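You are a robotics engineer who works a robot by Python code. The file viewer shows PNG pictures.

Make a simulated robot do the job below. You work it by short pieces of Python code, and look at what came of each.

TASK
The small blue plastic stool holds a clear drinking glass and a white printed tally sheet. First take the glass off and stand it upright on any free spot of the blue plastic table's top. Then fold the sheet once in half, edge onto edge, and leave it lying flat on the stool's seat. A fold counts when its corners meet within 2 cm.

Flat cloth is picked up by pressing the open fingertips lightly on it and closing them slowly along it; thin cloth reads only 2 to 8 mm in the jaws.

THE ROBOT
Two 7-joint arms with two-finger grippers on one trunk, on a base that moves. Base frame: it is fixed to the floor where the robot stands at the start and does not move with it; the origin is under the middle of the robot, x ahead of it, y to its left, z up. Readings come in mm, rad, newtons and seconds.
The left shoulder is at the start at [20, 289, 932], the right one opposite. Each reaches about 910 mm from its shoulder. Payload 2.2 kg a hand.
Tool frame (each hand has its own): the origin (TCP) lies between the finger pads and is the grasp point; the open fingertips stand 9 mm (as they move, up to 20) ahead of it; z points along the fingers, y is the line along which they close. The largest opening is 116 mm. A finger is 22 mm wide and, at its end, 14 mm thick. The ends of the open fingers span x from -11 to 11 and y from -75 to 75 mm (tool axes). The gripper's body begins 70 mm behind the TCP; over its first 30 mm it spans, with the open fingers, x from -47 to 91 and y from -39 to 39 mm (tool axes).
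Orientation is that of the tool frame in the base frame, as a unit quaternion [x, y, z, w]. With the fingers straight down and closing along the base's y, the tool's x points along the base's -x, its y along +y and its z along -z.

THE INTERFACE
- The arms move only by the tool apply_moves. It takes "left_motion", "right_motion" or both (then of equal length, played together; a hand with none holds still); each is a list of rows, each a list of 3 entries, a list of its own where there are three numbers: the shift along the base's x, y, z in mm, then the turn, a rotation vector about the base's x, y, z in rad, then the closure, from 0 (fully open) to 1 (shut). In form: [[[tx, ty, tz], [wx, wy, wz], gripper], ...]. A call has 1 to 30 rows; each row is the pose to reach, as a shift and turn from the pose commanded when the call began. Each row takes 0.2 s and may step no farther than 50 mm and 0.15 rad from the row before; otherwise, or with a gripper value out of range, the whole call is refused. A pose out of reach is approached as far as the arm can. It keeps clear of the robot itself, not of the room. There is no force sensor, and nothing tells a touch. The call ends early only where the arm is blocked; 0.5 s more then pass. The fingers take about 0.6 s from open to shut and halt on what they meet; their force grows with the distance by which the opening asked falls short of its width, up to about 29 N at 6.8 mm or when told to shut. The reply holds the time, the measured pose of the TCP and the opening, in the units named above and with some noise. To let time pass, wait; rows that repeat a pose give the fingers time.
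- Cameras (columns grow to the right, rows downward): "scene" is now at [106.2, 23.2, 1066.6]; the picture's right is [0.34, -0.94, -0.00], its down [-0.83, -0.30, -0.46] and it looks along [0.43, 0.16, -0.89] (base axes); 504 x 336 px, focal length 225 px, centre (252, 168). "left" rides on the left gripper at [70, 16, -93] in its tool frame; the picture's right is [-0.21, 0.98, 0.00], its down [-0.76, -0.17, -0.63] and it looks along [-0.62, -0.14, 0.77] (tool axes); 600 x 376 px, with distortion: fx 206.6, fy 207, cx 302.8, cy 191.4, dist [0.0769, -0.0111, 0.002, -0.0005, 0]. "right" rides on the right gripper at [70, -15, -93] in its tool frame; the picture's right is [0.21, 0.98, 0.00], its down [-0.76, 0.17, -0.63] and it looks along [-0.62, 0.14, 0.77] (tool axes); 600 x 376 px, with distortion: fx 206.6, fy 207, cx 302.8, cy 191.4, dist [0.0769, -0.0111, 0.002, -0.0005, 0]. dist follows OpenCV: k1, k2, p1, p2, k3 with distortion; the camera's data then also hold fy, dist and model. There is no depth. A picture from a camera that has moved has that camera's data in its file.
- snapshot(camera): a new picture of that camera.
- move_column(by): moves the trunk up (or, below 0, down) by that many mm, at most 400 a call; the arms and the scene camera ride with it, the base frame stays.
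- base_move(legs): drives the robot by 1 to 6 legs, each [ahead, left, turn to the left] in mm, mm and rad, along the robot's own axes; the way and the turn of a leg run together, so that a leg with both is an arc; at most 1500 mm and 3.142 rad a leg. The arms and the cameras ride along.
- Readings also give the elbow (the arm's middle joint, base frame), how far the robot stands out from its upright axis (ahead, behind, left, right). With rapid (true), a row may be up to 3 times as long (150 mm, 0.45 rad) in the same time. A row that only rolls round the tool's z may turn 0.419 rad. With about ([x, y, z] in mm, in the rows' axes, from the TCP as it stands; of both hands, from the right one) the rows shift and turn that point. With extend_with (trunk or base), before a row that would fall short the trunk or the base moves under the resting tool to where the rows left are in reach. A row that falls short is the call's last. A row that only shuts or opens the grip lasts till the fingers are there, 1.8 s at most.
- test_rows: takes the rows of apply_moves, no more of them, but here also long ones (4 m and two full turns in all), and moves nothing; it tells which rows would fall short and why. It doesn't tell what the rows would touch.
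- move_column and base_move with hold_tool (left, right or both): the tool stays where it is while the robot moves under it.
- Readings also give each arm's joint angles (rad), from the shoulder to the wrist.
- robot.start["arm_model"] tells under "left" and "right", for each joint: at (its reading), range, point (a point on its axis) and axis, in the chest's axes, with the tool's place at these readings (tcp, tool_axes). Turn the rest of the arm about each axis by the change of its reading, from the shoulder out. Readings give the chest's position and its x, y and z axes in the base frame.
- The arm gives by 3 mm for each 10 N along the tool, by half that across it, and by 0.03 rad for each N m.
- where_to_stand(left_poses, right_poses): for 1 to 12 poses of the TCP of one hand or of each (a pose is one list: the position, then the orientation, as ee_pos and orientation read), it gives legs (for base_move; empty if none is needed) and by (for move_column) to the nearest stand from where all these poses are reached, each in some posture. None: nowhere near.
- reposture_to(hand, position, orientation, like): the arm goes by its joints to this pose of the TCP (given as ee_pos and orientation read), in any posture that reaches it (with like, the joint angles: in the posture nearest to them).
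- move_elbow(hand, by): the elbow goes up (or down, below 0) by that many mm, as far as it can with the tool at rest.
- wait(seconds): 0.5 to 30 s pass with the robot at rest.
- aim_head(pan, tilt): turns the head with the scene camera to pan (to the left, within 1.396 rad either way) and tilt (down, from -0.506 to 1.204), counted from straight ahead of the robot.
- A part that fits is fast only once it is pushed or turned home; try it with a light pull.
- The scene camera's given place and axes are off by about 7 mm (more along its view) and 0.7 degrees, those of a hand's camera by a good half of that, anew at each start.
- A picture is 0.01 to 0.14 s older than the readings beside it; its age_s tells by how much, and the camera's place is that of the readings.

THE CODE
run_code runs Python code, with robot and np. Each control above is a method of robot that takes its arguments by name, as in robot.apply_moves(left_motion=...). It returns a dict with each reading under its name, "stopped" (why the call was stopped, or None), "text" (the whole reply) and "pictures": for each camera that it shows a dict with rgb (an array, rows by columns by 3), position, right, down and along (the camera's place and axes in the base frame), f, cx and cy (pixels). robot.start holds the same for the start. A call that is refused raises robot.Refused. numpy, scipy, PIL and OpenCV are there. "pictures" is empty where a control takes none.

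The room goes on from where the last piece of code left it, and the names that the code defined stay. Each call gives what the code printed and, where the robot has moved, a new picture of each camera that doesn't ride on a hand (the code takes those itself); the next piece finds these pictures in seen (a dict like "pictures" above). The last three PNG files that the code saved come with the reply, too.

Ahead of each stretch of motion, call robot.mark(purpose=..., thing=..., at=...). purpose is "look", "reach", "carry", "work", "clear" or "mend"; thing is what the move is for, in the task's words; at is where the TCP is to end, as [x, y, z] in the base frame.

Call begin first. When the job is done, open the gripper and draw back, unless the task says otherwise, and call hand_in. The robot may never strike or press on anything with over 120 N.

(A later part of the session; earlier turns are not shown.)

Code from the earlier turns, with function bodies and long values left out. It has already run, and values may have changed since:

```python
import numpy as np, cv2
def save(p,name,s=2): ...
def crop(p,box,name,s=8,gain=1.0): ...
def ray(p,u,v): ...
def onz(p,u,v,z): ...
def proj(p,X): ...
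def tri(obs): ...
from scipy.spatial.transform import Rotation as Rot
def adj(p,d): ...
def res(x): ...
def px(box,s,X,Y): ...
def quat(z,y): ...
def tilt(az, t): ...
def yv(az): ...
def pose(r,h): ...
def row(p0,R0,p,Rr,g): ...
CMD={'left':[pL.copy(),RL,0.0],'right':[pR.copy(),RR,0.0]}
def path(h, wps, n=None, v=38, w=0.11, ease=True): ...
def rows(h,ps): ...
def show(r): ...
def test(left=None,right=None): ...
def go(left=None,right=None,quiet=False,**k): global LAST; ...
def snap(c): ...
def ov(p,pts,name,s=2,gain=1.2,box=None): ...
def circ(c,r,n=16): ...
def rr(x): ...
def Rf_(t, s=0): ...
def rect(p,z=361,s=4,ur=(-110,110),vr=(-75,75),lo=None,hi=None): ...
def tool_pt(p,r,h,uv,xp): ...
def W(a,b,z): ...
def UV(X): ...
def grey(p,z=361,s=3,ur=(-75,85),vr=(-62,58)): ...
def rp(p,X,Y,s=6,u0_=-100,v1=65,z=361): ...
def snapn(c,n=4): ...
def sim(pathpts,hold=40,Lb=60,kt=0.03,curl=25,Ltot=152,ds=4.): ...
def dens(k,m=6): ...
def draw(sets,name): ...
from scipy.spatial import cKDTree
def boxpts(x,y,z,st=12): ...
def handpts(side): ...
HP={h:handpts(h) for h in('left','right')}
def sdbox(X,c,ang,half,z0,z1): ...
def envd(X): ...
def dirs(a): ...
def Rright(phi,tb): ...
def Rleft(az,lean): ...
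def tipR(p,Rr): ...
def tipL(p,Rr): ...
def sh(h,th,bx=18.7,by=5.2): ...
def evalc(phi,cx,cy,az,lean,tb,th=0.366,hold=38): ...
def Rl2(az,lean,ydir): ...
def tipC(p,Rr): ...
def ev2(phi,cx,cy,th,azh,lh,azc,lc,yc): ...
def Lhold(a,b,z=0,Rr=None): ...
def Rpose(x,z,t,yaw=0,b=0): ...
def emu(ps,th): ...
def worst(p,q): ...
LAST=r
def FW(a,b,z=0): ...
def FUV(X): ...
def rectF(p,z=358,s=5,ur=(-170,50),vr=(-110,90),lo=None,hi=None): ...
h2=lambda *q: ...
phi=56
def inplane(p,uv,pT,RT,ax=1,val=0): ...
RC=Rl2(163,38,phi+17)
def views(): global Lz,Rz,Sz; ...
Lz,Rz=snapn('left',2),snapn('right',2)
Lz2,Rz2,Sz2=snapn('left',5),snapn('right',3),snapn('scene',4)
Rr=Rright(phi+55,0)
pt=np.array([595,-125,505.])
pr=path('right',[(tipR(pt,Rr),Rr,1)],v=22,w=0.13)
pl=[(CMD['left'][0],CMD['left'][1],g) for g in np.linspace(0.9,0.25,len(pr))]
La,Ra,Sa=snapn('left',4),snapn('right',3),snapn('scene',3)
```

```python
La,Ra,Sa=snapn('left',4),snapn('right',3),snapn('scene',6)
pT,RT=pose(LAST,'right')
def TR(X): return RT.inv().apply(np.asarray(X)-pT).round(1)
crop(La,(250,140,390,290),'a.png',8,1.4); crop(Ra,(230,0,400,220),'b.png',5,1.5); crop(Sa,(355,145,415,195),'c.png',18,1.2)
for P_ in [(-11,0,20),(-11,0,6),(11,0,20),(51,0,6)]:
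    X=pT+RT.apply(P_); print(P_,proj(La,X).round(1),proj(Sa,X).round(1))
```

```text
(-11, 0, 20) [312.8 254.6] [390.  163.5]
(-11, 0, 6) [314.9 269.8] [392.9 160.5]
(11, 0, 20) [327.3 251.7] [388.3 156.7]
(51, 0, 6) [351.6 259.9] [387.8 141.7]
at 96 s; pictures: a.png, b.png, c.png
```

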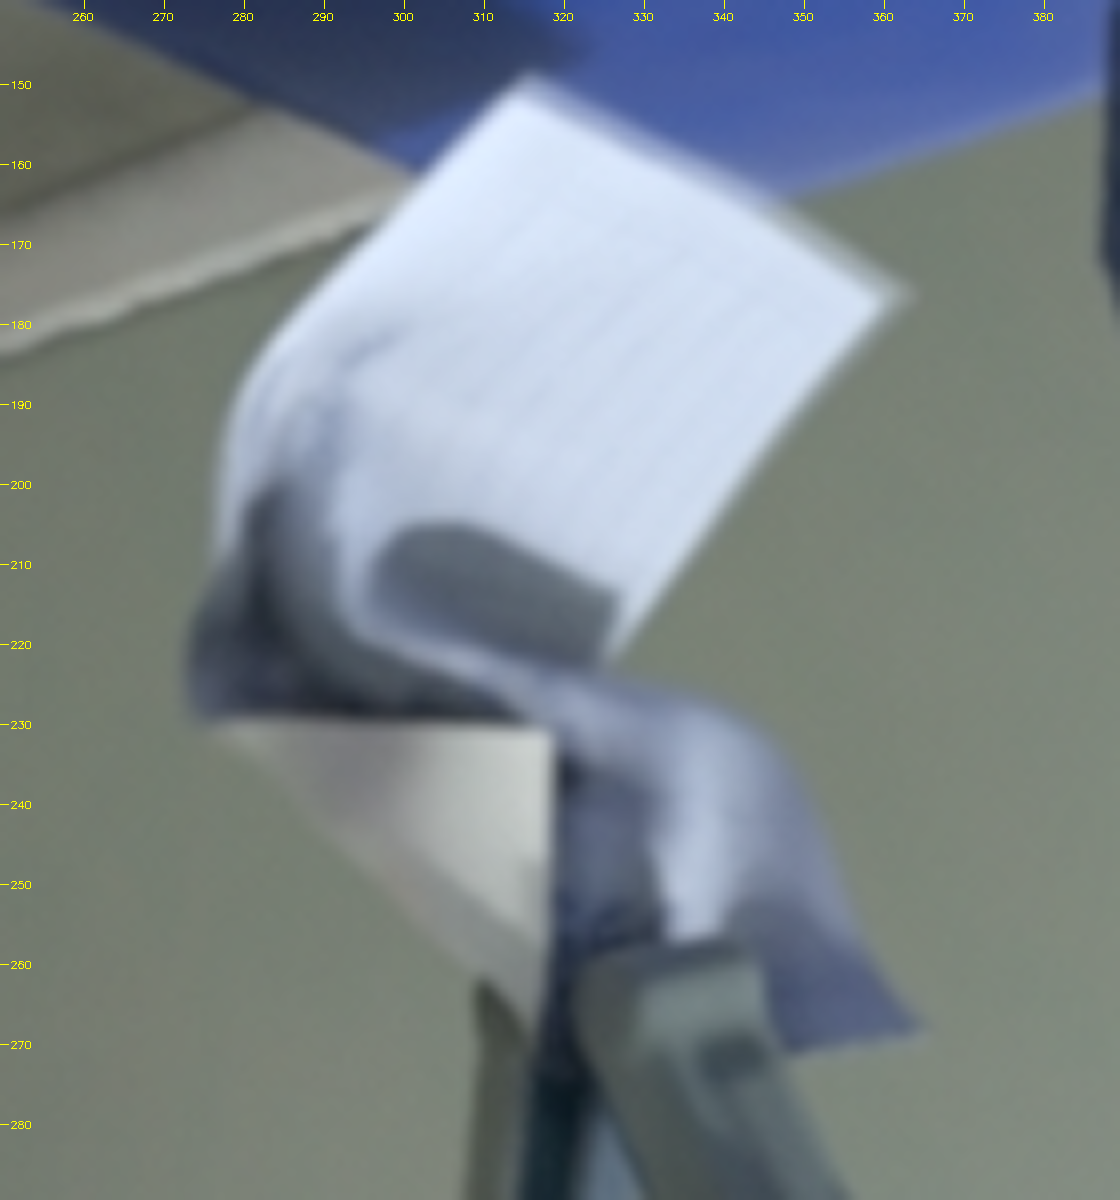

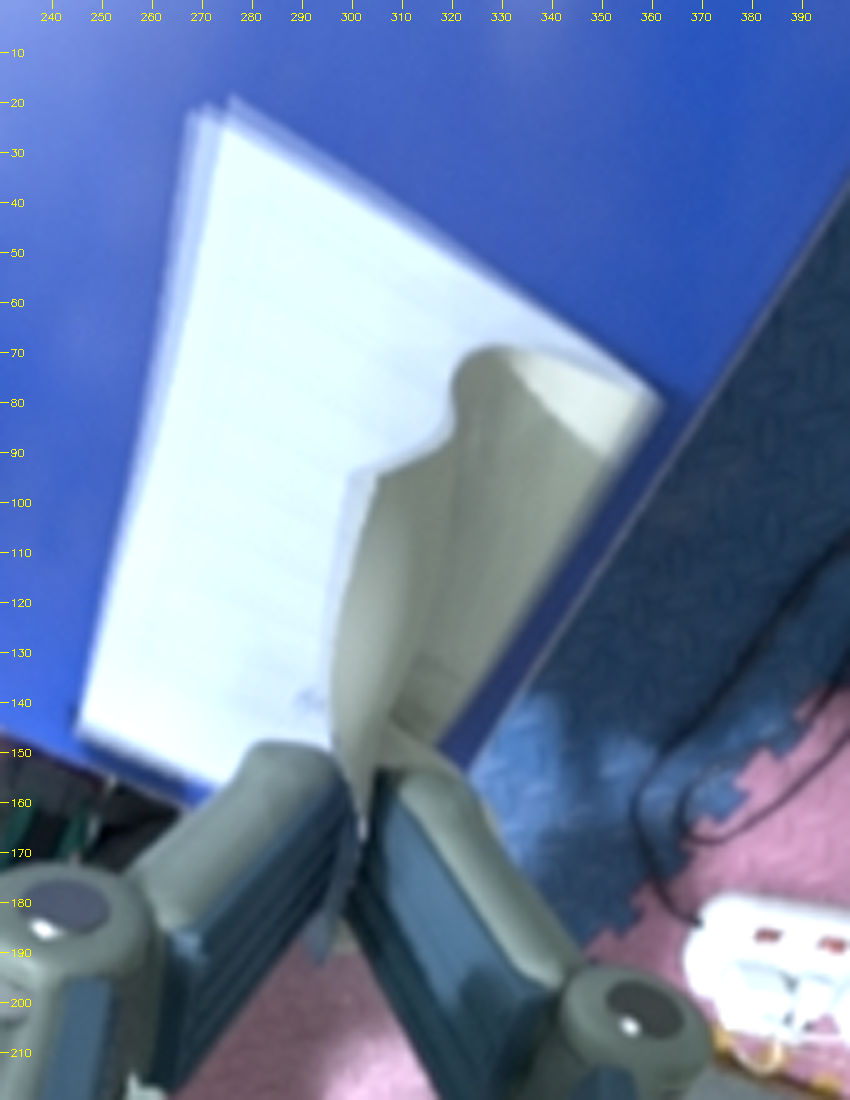

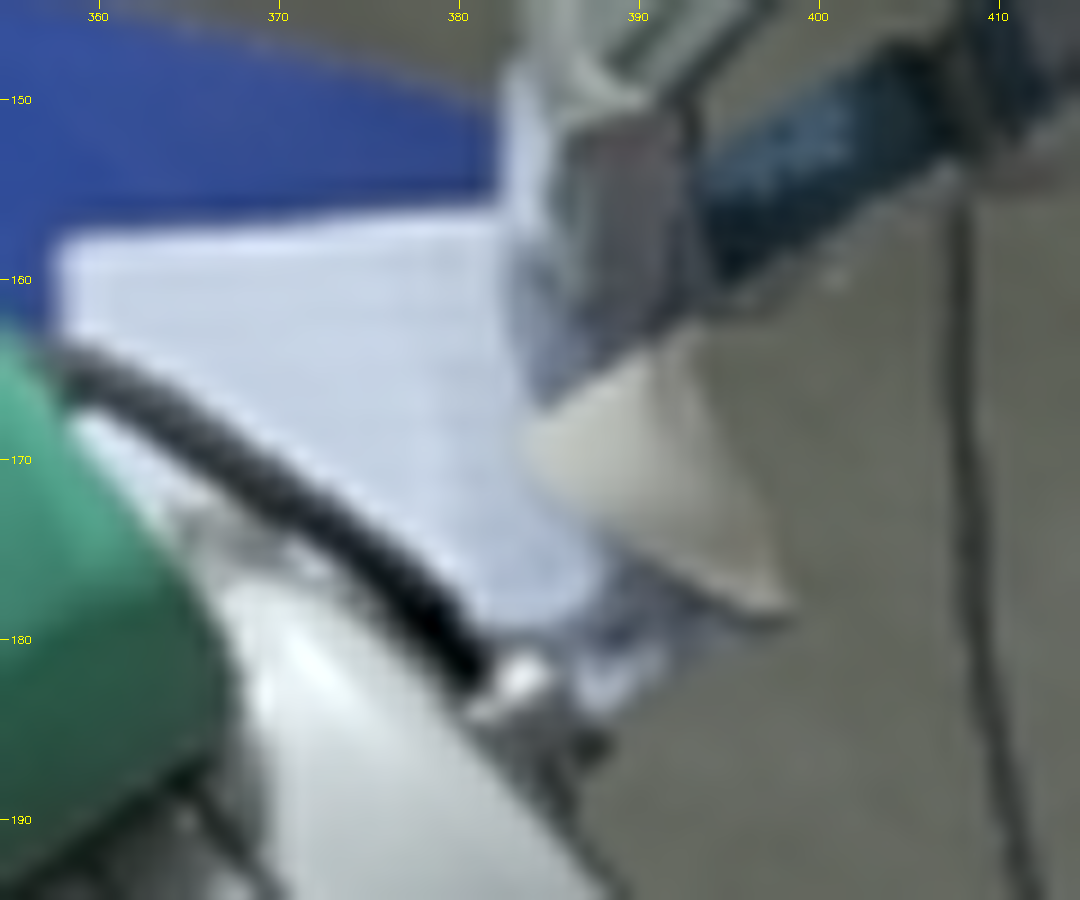

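```python
G3={}
for n,a,b in [('C',(318.3,230.7),(383.5,169)),('Q',(274,230),(398.8,178.3)),('P',(316.5,270),(393,162)),('fr',(361,177),(357.5,157.5)),('Cr',(365,268),(383.5,147))]:
    X,e=tri([(La,*a),(Sa,*b)]); G3[n]=X; print(n,X,'tool',TR(X),e,proj(Ra,X).round(0))
for n,a,b in [('fl',(315,150),(246,145)),('fr',(361,177),(272,22)),('Cr',(365,268),(302,94)),('foldR',(325,223),(361,79))]:
    X,e=tri([(La,*a),(Ra,*b)]); print(n,X,'tool',TR(X),e)
print(np.linalg.norm(G3['C']-G3['P']),np.linalg.norm(G3['C']-G3['Q']))
```

```text
C [ 579.3 -120.3  481.9] tool [-12.8  -9.4  41.8] [3.2, 3.2] [287. 161.]
Q [ 574.1 -166.   474.2] tool [-33.9  31.5  49.4] [1.4, 1.4] [329. 186.]
P [ 580.8 -127.7  517.5] tool [-14.   -2.    6.2] [2.2, 2.2] [295. 194.]
fr [633.9 -68.8 425.5] tool [ 56.6 -37.9  98.3] [6.3, 6.3] [268.  30.]
Cr [613.2 -92.4 523.6] tool [ 28.8 -23.5   0.2] [5.3, 5.3] [267. 125.]
fl [537.7 -91.6 419.6] tool [-41.5 -50.9 104.2] [0.8, 0.8]
fr [638.5 -72.5 424.8] tool [ 59.5 -32.9  99. ] [3.3, 3.3]
Cr [635. -95. 527.] tool [ 48.3 -13.3  -3.3] [3.4, 3.4]
foldR [ 649.1 -133.3  470.3] tool [47.8 27.6 53.4] [0.9, 0.9]
36.39189470198002 46.63496542295276
at 96 s; pictures: none, as the robot has not moved
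```

```python
psi=122; RR2=Rright(psi,0); pR2=tipR([585,-140,580],RR2)
def RT2(p): return pR2+RR2.apply(p)
Ct=np.array([-12.8,-9.4,41.8])
RG2=Rl2(108,72,18)
def Ltip(p,Rr): return np.array(p)-Rr.apply([0,0,20.])
zL=RG2.apply([0,0,1]); print('left z in R',RR2.inv().apply(zL).round(2),'left y in R',RR2.inv().apply(RG2.apply([0,1,0])).round(2),'left x in R',RR2.inv().apply(RG2.apply([1,0,0])).round(2))
gp=RT2(Ct+[-4.5,10,1.5])
def roll(a): return RG2*Rot.from_rotvec([0,0,np.radians(a)])
print('cam after roll',RR2.inv().apply(roll(90).apply([1,0,0])).round(2))
pre=(Ltip(gp-zL*40,RG2),RG2,0.84)
pl=path('left',[([505,-55,540],Rl2(140,55,48),0.6),pre],v=30,w=0.12)
pr=path('right',[(pR2,RR2,1)],n=len(pl))
print(len(pl),test(pl,pr))
print([worst(p,q)[0] for p,q,g in pl[::2]],worst(*pre[:2]))
print('hh',[round(cKDTree(a[1].apply(HP['left'])+a[0]).query(b[1].apply(HP['right'])+b[0])[0].min()) for a,b in zip(pl,pr)])
for sg in(1,-1):
    seq=[pre,(Ltip(gp,RG2),RG2,0.84),(Ltip(gp,RG2),RG2,1),(Ltip(RT2([-33,2,42]),roll(45*sg)),roll(45*sg),1),(Ltip(RT2([-48,6,26]),roll(95*sg)),roll(95*sg),1)]
    print(sg,test(pl[3::4]+seq,pr[3::4]+[pr[-1]]*5)[:250])
```

```text
left z in R [-0.23  0.92  0.31] left y in R [ 0.97  0.24 -0.  ] left x in R [ 0.07 -0.3   0.95]
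cam after roll [0.97 0.24 0.  ]
12 every row is in reach
[61, 43, 47, 52, 46, 64] (64, array([  94.,   36., -118.]), array([544.,  50., 523.]))
hh [82, 84, 83, 81, 79, 77, 72, 65, 56, 43, 33, 30]
1 every row is in reach
-1 every row is in reach
at 102 s; pictures: scene
```

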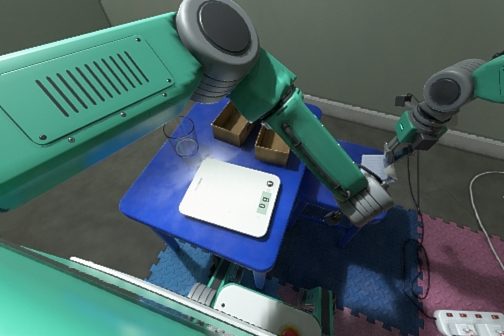

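```python
sp=np.array([[-41.5,-51,104],[59,-35,99],[48,28,53],[-34,31,49]],float); SP=np.array([(1-a)*((1-b)*sp[0]+b*sp[1])+a*((1-b)*sp[3]+b*sp[2]) for a in np.linspace(0,1,6) for b in np.linspace(0,1,8)])
def Lall(p,q,g):
    w=114.4-116*g; F_=np.array([[x,s*(w/2+d),z] for x in(-11,11) for s in(-1,1) for d,z in[(0,18),(13,18),(20,-5),(28,-22)]]); return q.apply(np.vstack([HP['left'],F_]))+p
print([round(cKDTree(Lall(*a)).query(b[1].apply(SP)+b[0])[0].min()) for a,b in zip(pl,pr)])
robot.mark(purpose='mend',thing='white printed tally sheet',at=Ltip(gp,RG2).round().tolist())
r=go(pl,pr)
Lb2,Rb2,Sb2=snapn('left',2),snapn('right',2),snapn('scene',4)
pT,RT=pose(LAST,'right')
ov(Lb2,[pT+RT.apply(Ct),pT+RT.apply([-34,31,49]),pT+RT.apply([-14,-2,6])],'a.png',5,box=(190,40,430,260)); ov(Rb2,[],'b.png'); ov(Sb2,[],'c.png',8,box=(330,100,460,220))
```

```text
[57, 60, 69, 74, 77, 79, 79, 77, 72, 64, 52, 46]
t 107.2 stopped None
left [551.0, -96.7, 577.8] [0.476, 0.653, -0.345, 0.476] open 17.2 cmd [553.  -95.4 575.7] J [1.335, 0.173, 1.26, 1.431, -2.436, 0.077, 0.646] elbow [345.6, 369.3, 761.4]
right [585.0, -139.4, 599.8] [0.961, 0.275, -0.001, -0.003] open 1.2 cmd [ 585.  -140.   600.5] J [2.049, 0.374, 0.672, 1.621, -1.045, -0.909, -2.716] elbow [407.5, -353.0, 995.1]
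chest [24.6, 3.8, 866.5] [18.3, 4.2, 0.123] [-1.0, 489.0]
at 108 s; pictures: scene, a.png, b.png, c.png
```

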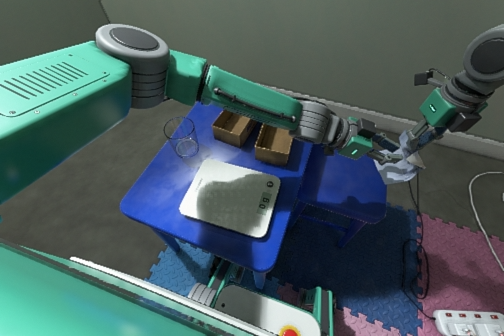

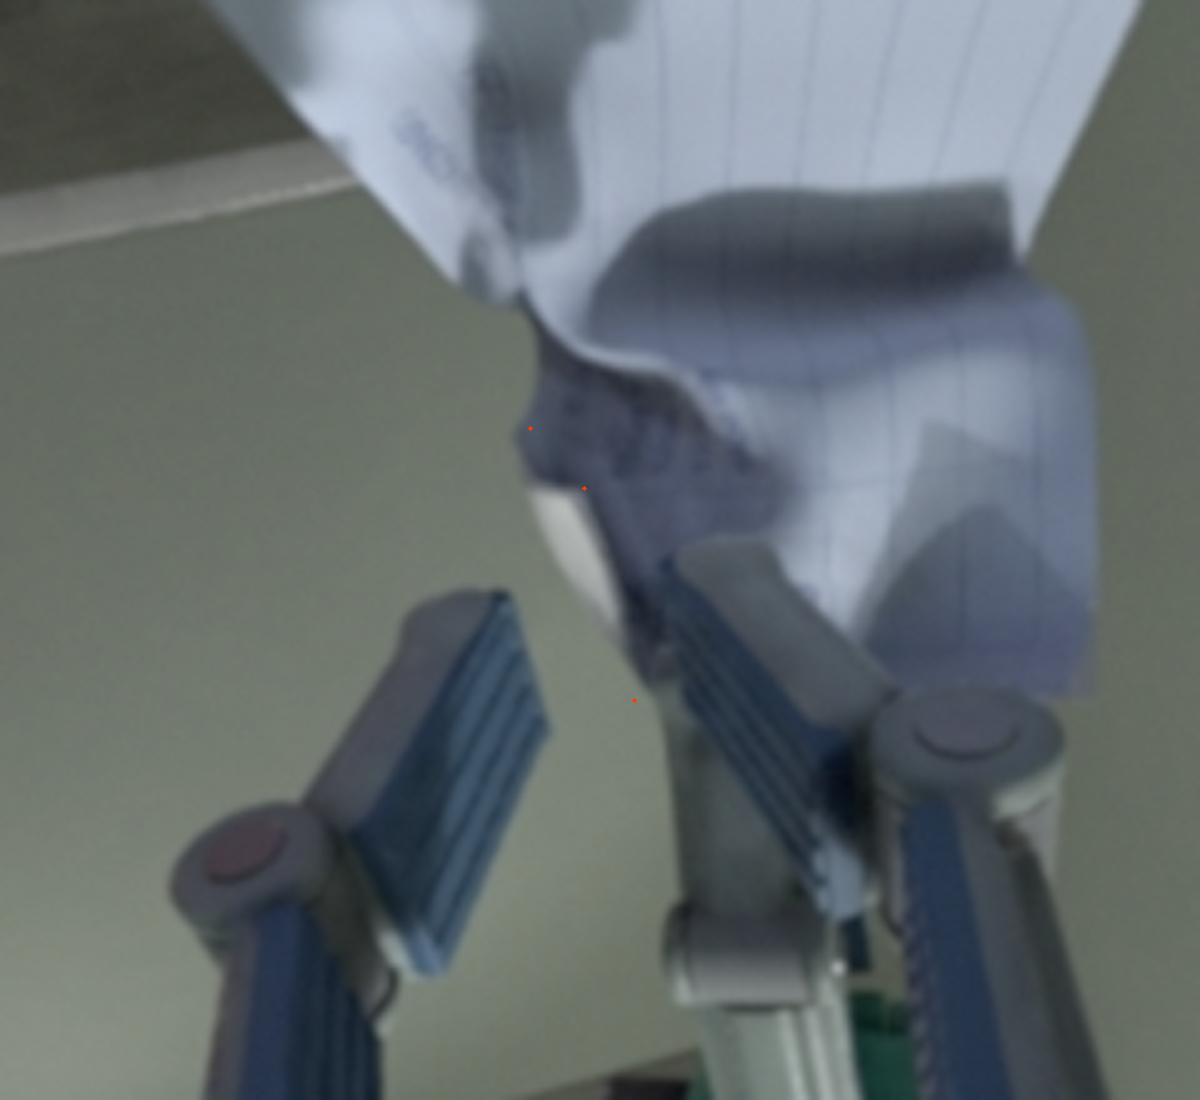

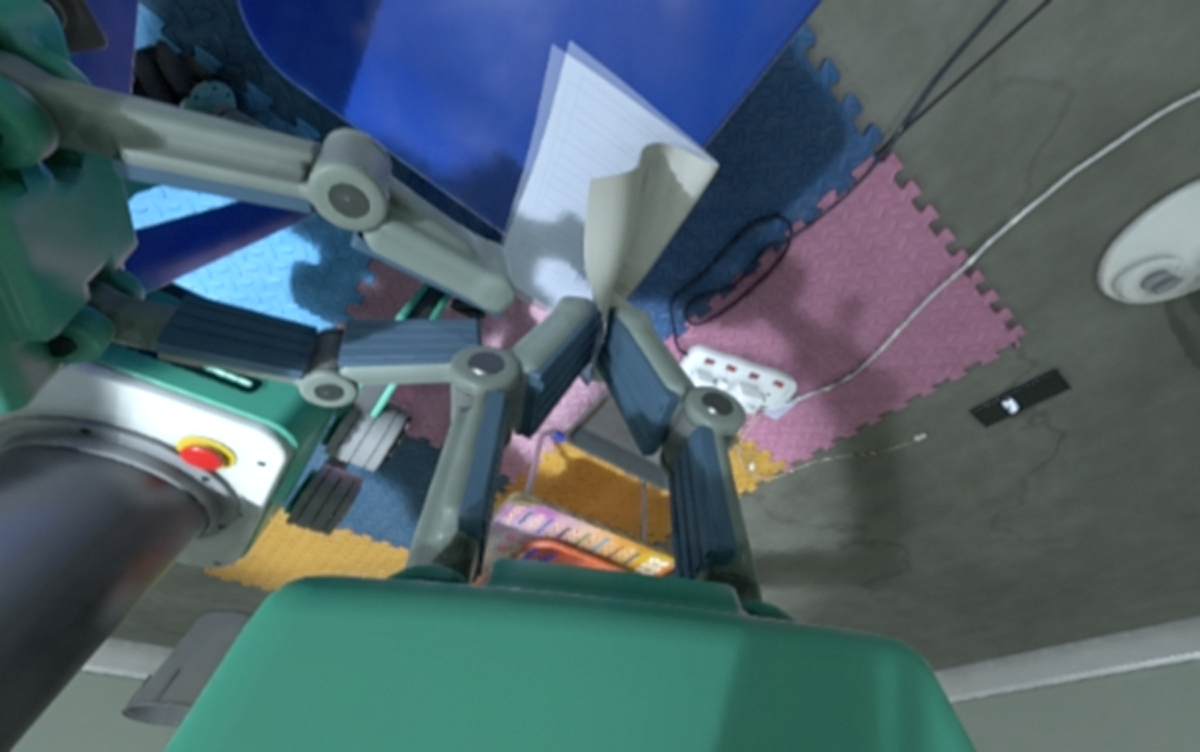

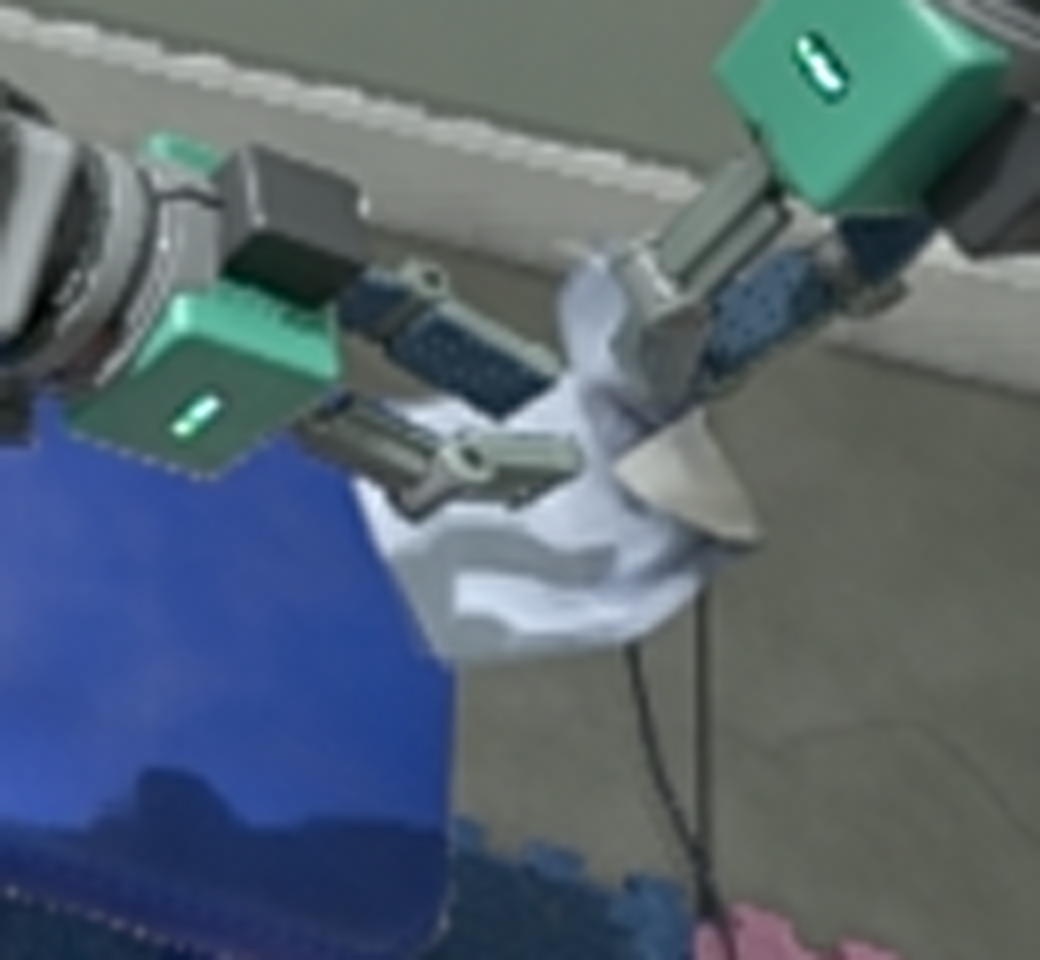

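```python
pLm,RLm=pose(LAST,'left')
def TL(X): return RLm.inv().apply(np.asarray(X)-pLm).round(1)
def tocur(p,p0,R0):  # carry a picture taken with the right hand at (p0,R0) into the right hand's present frame
    q=dict(p); Q=RT*R0.inv(); q['position']=Q.apply(p['position']-p0)+pT
    for k in('right','down','along'): q[k]=Q.apply(p[k])
    return q
La_=tocur(La,np.array([594.6,-124.6,523.7]),Rot.from_quat([0.983,0.181,0,-0.001]))
b5=lambda *q:px((190,40),5,*q)
for n,a,b in [('C',(318.3,230.7),b5(585,490)),('P',(316.5,270),b5(650,690)),('Cr',(365,268),b5(1095,697))]:
    X,e=tri([(La_,*a),(Lb2,*b)]); print(n,'R',TR(X),'L',TL(X),e)
X,e=tri([(Lb2,*b5(585,490)),(Sb2,*px((330,100),8,614,470))]); print('C scene','R',TR(X),'L',TL(X),e)
print('right inner tip in L',[TL(pT+RT.apply(q)) for q in[(-11,-13,19),(11,-13,19),(-11,0,20.5)]])
```

```text
C R [-11.7 -12.6  41.8] L [ 6.   4.7 45.5] [0.2, 0.2]
P R [-11.1  -1.8   6.6] L [-30.6   8.   44.7] [0.8, 0.8]
Cr R [ 52.2 -13.3   0.3] L [-28.4  66.7  17.7] [3.5, 3.5]
C scene R [-14.2  -5.7  41.2] L [ 3.3  4.  52.2] [0.3, 0.3]
right inner tip in L [array([-15.6,   5.4,  38.1]), array([-13.9,  26.7,  33. ]), array([-17.9,   8.5,  50.6])]
at 108 s; pictures: none, as the robot has not moved
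```

```python
p0=CMD['left'][0]; pg=p0+RG2.apply([0.5,3,40])
pl=[(p0+RG2.apply([0.3,2.5,10]),RG2,.84),(p0+RG2.apply([0.5,3,24]),RG2,.85),(p0+RG2.apply([0.5,3,35]),RG2,.86),(pg,RG2,.87)]
r=go(pl)
Lb3,Sb3=snapn('left',2),snapn('scene',4)
ov(Lb3,[],'a.png',5,box=(190,60,430,280)); ov(Sb3,[],'c.png',12,box=(365,120,445,200))
```

```text
t 112.3 stopped None
left [567.8, -131.5, 564.0] [0.476, 0.655, -0.346, 0.475] open 13.7 cmd [ 567.6 -130.5  562.9] J [1.339, 0.045, 1.206, 1.267, -2.398, 0.14, 0.667] elbow [356.5, 323.7, 762.8]
right [585.0, -139.5, 599.7] [0.961, 0.275, -0.001, -0.003] open 1.2 cmd [ 585.  -140.   600.5] J [2.049, 0.374, 0.672, 1.621, -1.045, -0.909, -2.716] elbow [404.9, -354.9, 995.3]
chest [24.7, 3.5, 866.5] [18.3, 4.2, 0.123] [-1.0, 489.0]
at 113 s; pictures: scene, a.png, c.png
```

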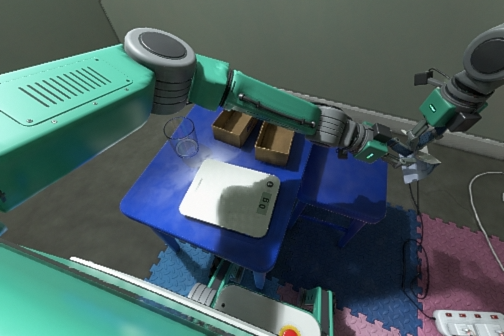

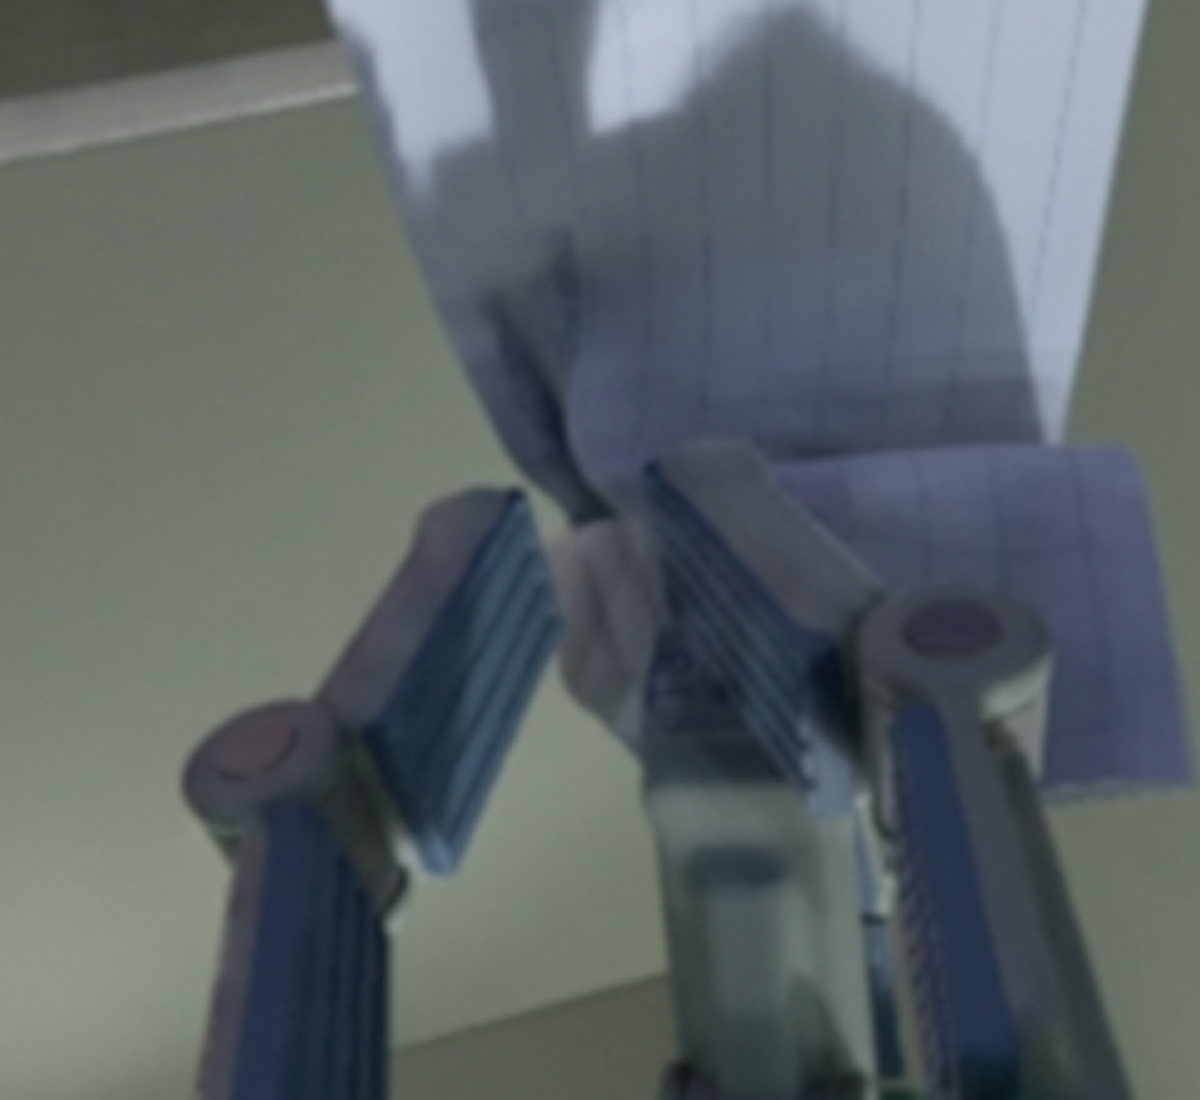

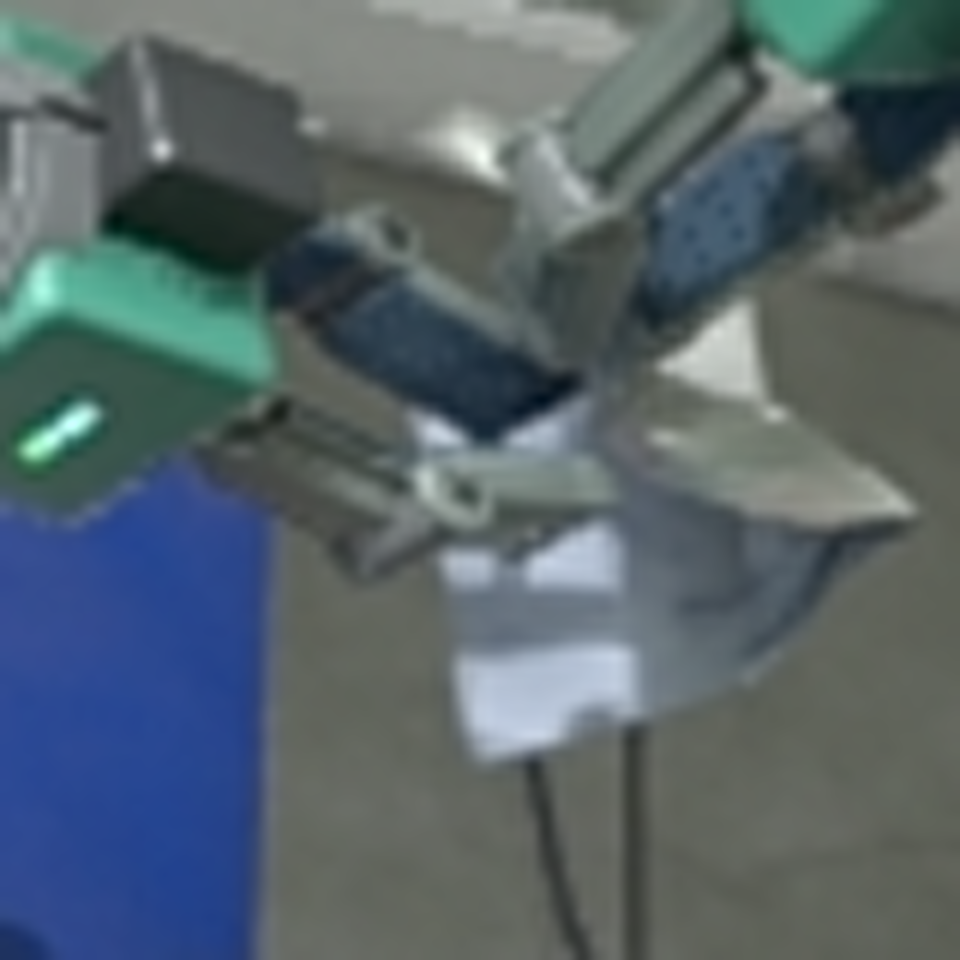

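```python
pb=p0+RG2.apply([1,3,18])
r=go([(p0+RG2.apply([1,3,30]),RG2,.83),(p0+RG2.apply([1,3,21]),RG2,.79),(pb,RG2,.77)])
r=robot.wait(seconds=1.5); LAST=r
Lb4,Sb4=snapn('left',3),snapn('scene',4)
pLm,RLm=pose(LAST,'left'); pT,RT=pose(LAST,'right')
ov(Lb4,[pT+RT.apply([-11.7,-12.6,41.8])],'a.png',5,box=(190,60,430,280)); ov(Sb4,[pT+RT.apply([-11.7,-12.6,41.8])],'c.png',12,box=(365,120,445,200))
```

```text
t 117.0 stopped None
left [561.3, -112.0, 570.1] [0.475, 0.655, -0.345, 0.475] open 25.2 cmd [ 561.1 -110.5  569.2] J [1.339, 0.113, 1.232, 1.353, -2.395, 0.108, 0.635] elbow [353.2, 350.1, 763.5]
right [585.0, -139.5, 599.5] [0.961, 0.275, -0.002, -0.002] open 1.2 cmd [ 585.  -140.   600.5] J [2.049, 0.374, 0.672, 1.621, -1.045, -0.909, -2.716] elbow [406.2, -353.9, 994.6]
chest [24.7, 3.7, 866.5] [18.3, 4.2, 0.123] [-1.0, 489.0]
at 119 s; pictures: scene, a.png, c.png
```

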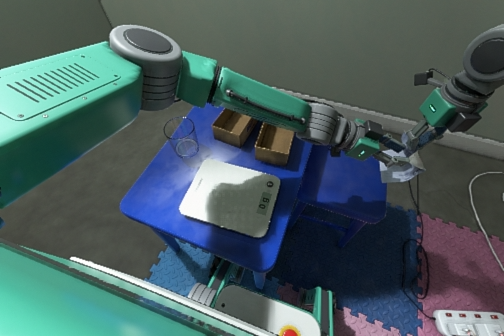

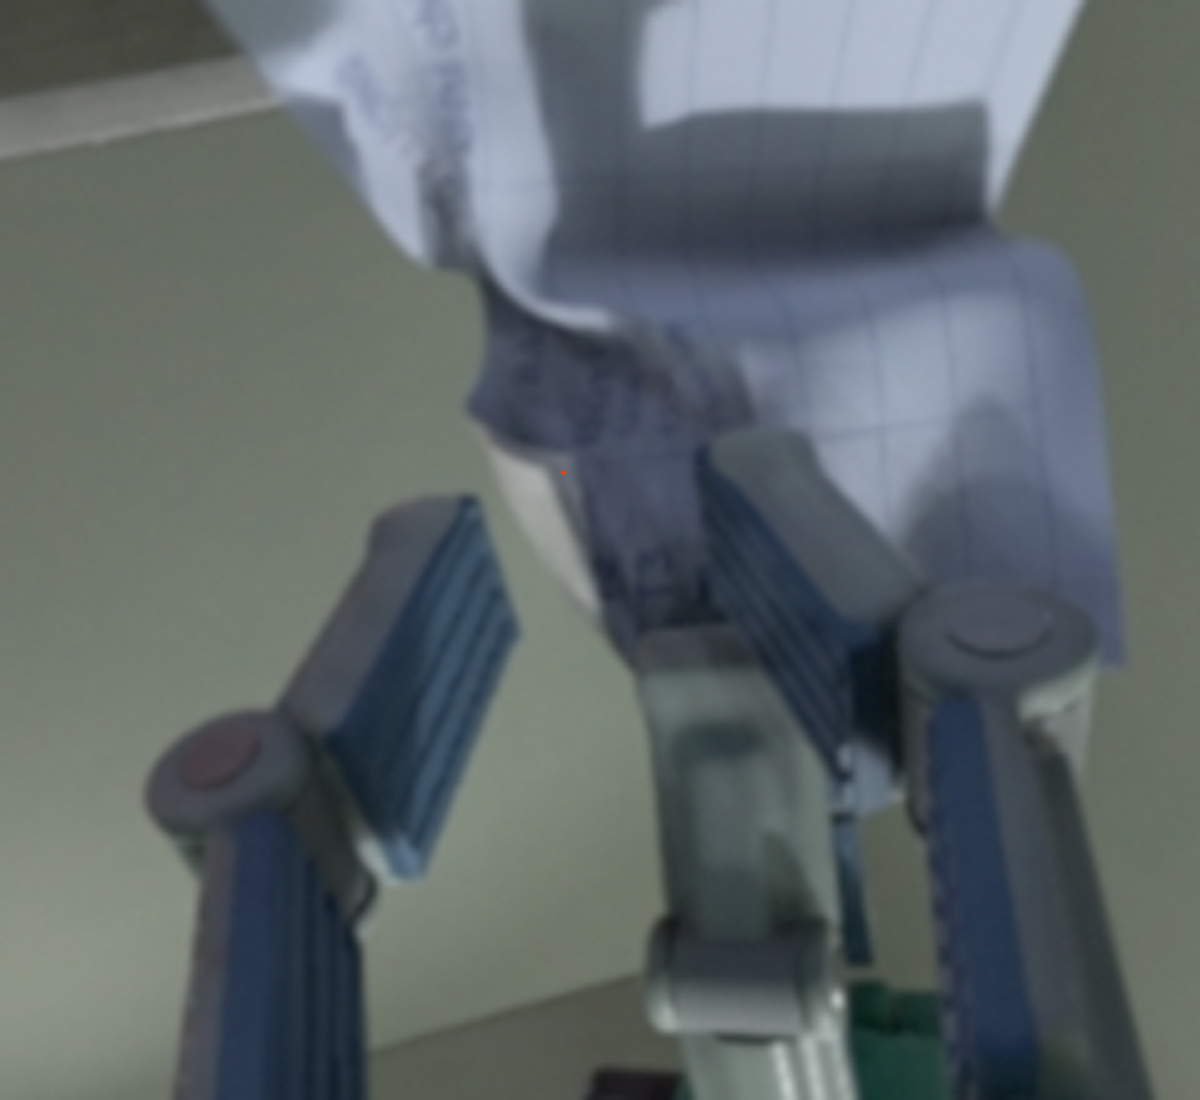

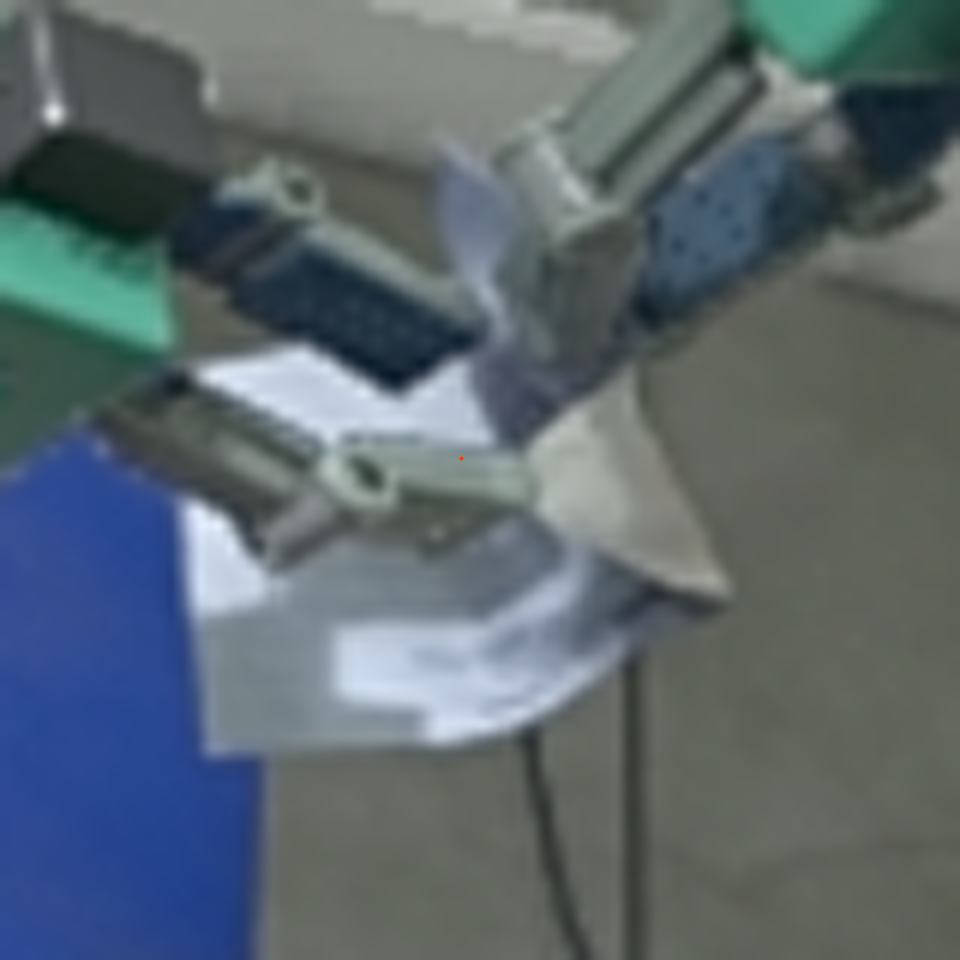

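```python
ims=[snap('left') for _ in range(2)]; sc=[snap('scene') for _ in range(2)]
crop(ims[0],(265,95,375,205),'a.png',11,2.0)
Rb4=snapn('right',1); crop(Rb4,(215,60,385,220),'b.png',7,1.5)
for y in(-6,0,6,12):
    print(y,[proj(ims[0],pT+RT.apply([x,y,z])).round(0).tolist() for x,z in[(-13,42),(0,30),(0,40),(0,50)]])
print('left inner tip in R',[TR(pLm+RLm.apply(q)) for q in[(-11,12.6,20),(11,12.6,20),(-11,25,19),(11,25,19)]])
```

```text
-6 [[303.0, 152.0], [325.0, 166.0], [322.0, 152.0], [319.0, 136.0]]
0 [[306.0, 150.0], [326.0, 164.0], [324.0, 150.0], [321.0, 135.0]]
6 [[308.0, 148.0], [328.0, 161.0], [326.0, 148.0], [323.0, 133.0]]
12 [[310.0, 146.0], [330.0, 159.0], [327.0, 146.0], [325.0, 132.0]]
left inner tip in R [array([  1.8, -11. ,  25.8]), array([  3.5, -17.5,  46.7]), array([14.1, -8.9, 25.5]), array([ 15.8, -15.4,  46.4])]
at 123 s; pictures: a.png, b.png
```

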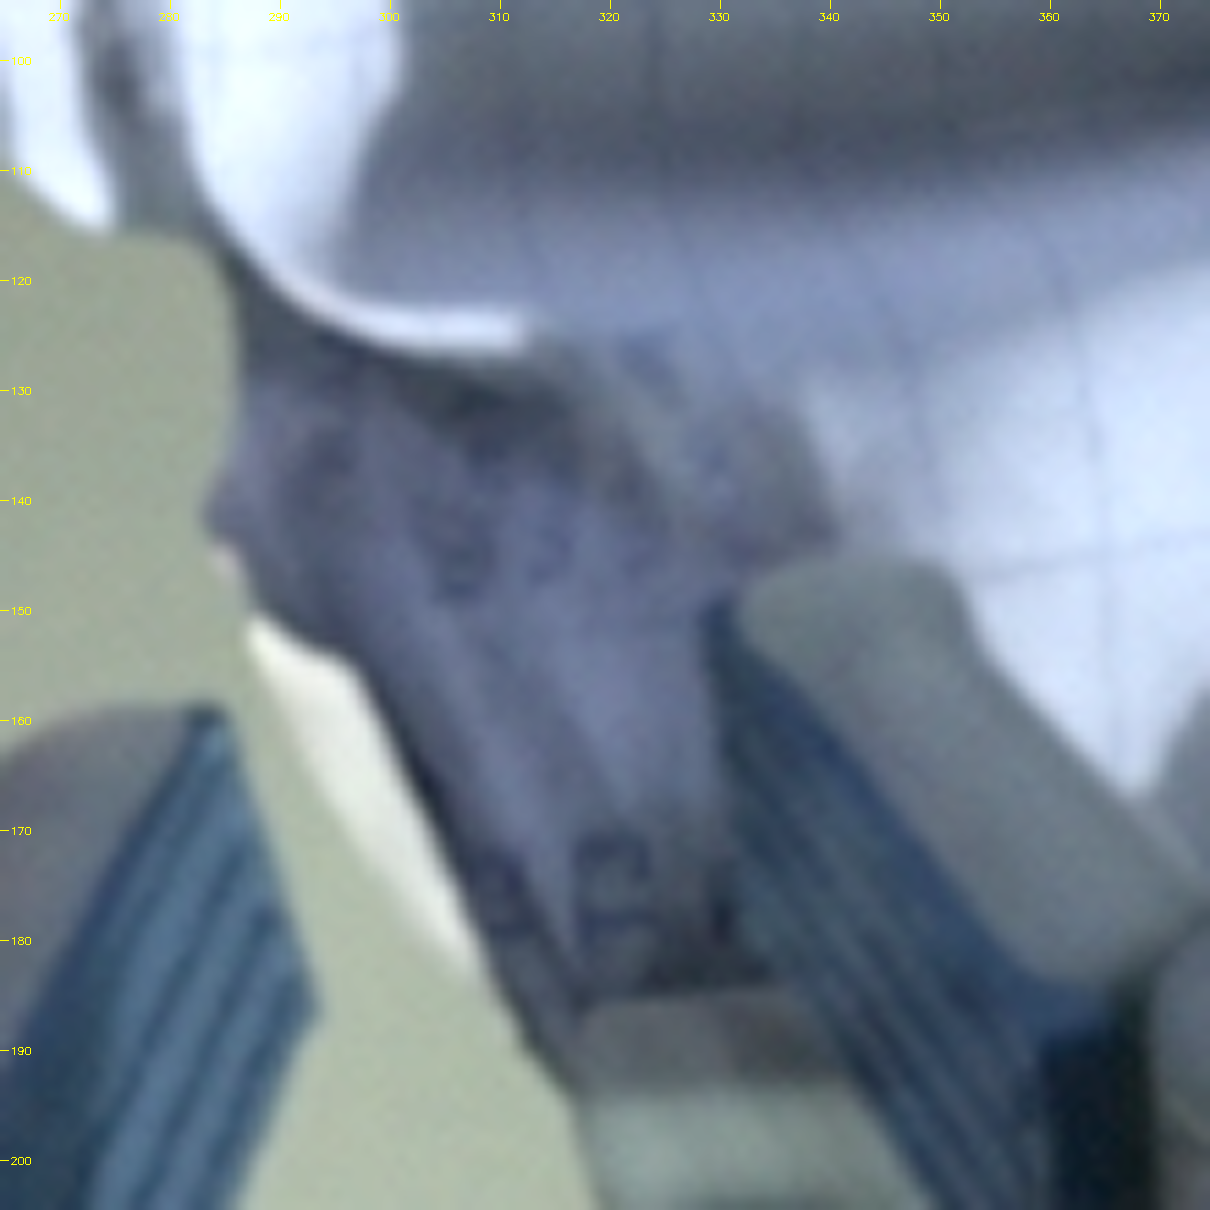

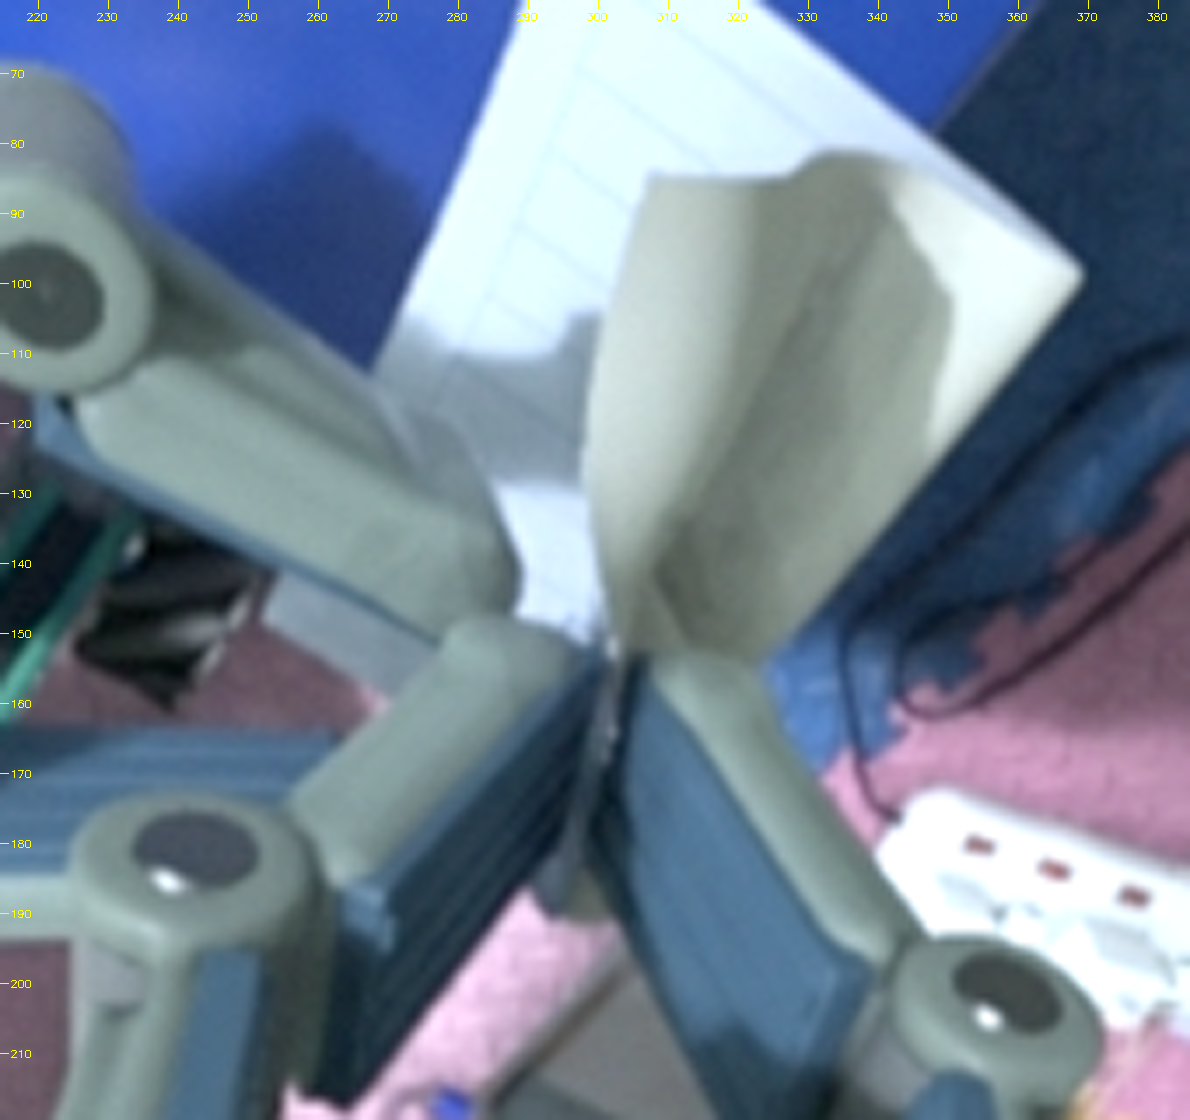

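```python
pR2=tipR([585,-140,675],RR2); RG2=Rl2(119,98,29); zL=RG2.apply([0,0,1])
print('left z in R',RR2.inv().apply(zL).round(2))
pre=(Ltip(RT2([-17.5,-19,44]),RG2),RG2,0.73)
pl=path('left',[pre],n=8); pr=path('right',[(pR2,RR2,1)],n=8)
def roll(a): return RG2*Rot.from_rotvec([0,0,np.radians(a)])
seq=[(Ltip(RT2([-18,0,43]),RG2),RG2,0.73),(Ltip(RT2([-27,5,42]),RG2),RG2,1),(Ltip(RT2([-40,4,38]),roll(-50)),roll(-50),1),(Ltip(RT2([-47,6,24]),roll(-100)),roll(-100),1)]
print(test(pl+seq,pr+[pr[-1]]*4)[:250],[worst(p,q)[0] for p,q,g in pl[1::2]+seq])
print([round(cKDTree(Lall(*a)).query(b[1].apply(np.vstack([SP,boxpts((-11,11),(-13,13),(5,20.5),4)]))+b[0])[0].min()) for a,b in zip(pl,pr)])
robot.mark(purpose='mend',thing='white printed tally sheet',at=seq[1][0].round().tolist())
r=go(pl,pr); r=robot.wait(seconds=1.5); LAST=r
pLm,RLm=pose(LAST,'left'); pT,RT=pose(LAST,'right')
print('left tips in R',[TR(pLm+RLm.apply(q)) for q in[(-11,15,20),(11,15,20),(0,-15,20)]])
Lb5,Sb5,Rb5=snapn('left',1),snapn('scene',3),snapn('right',1)
ov(Lb5,[pT+RT.apply([-15,-8,42])],'a.png',5,box=(190,60,430,280)); ov(Sb5,[pT+RT.apply([-15,-8,42])],'c.png',10,box=(390,90,500,200)); crop(Rb5,(195,60,385,220),'b.png',6,1.5)
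```

```text
left z in R [-0.05  0.99 -0.14]
every row is in reach [66, 62, 61, 65, 72, 78, 88, 102]
[7, 7, 8, 9, 11, 13, 14, 15]
t 129.0 stopped None
left [550.5, -116.3, 647.5] [0.333, 0.566, -0.383, 0.65] open 29.2 cmd [ 550.5 -115.8  648.7] J [0.778, 0.136, 1.913, 1.497, -2.616, 0.049, 0.243] elbow [261.9, 348.8, 605.3]
right [584.8, -140.8, 695.7] [0.961, 0.275, -0.001, -0.003] open 1.2 cmd [ 585.  -140.   695.5] J [2.201, 0.415, 0.735, 1.628, -0.949, -1.079, -2.768] elbow [378.2, -369.7, 1040.2]
chest [23.9, 2.2, 865.7] [18.3, 4.2, 0.123] [-1.0, 489.0]
left tips in R [array([ -2.2, -19.4,  34.4]), array([ -2.3, -16.2,  56.1]), array([-32.2, -19.5,  45.3])]
at 131 s; pictures: scene, a.png, c.png, b.png
```

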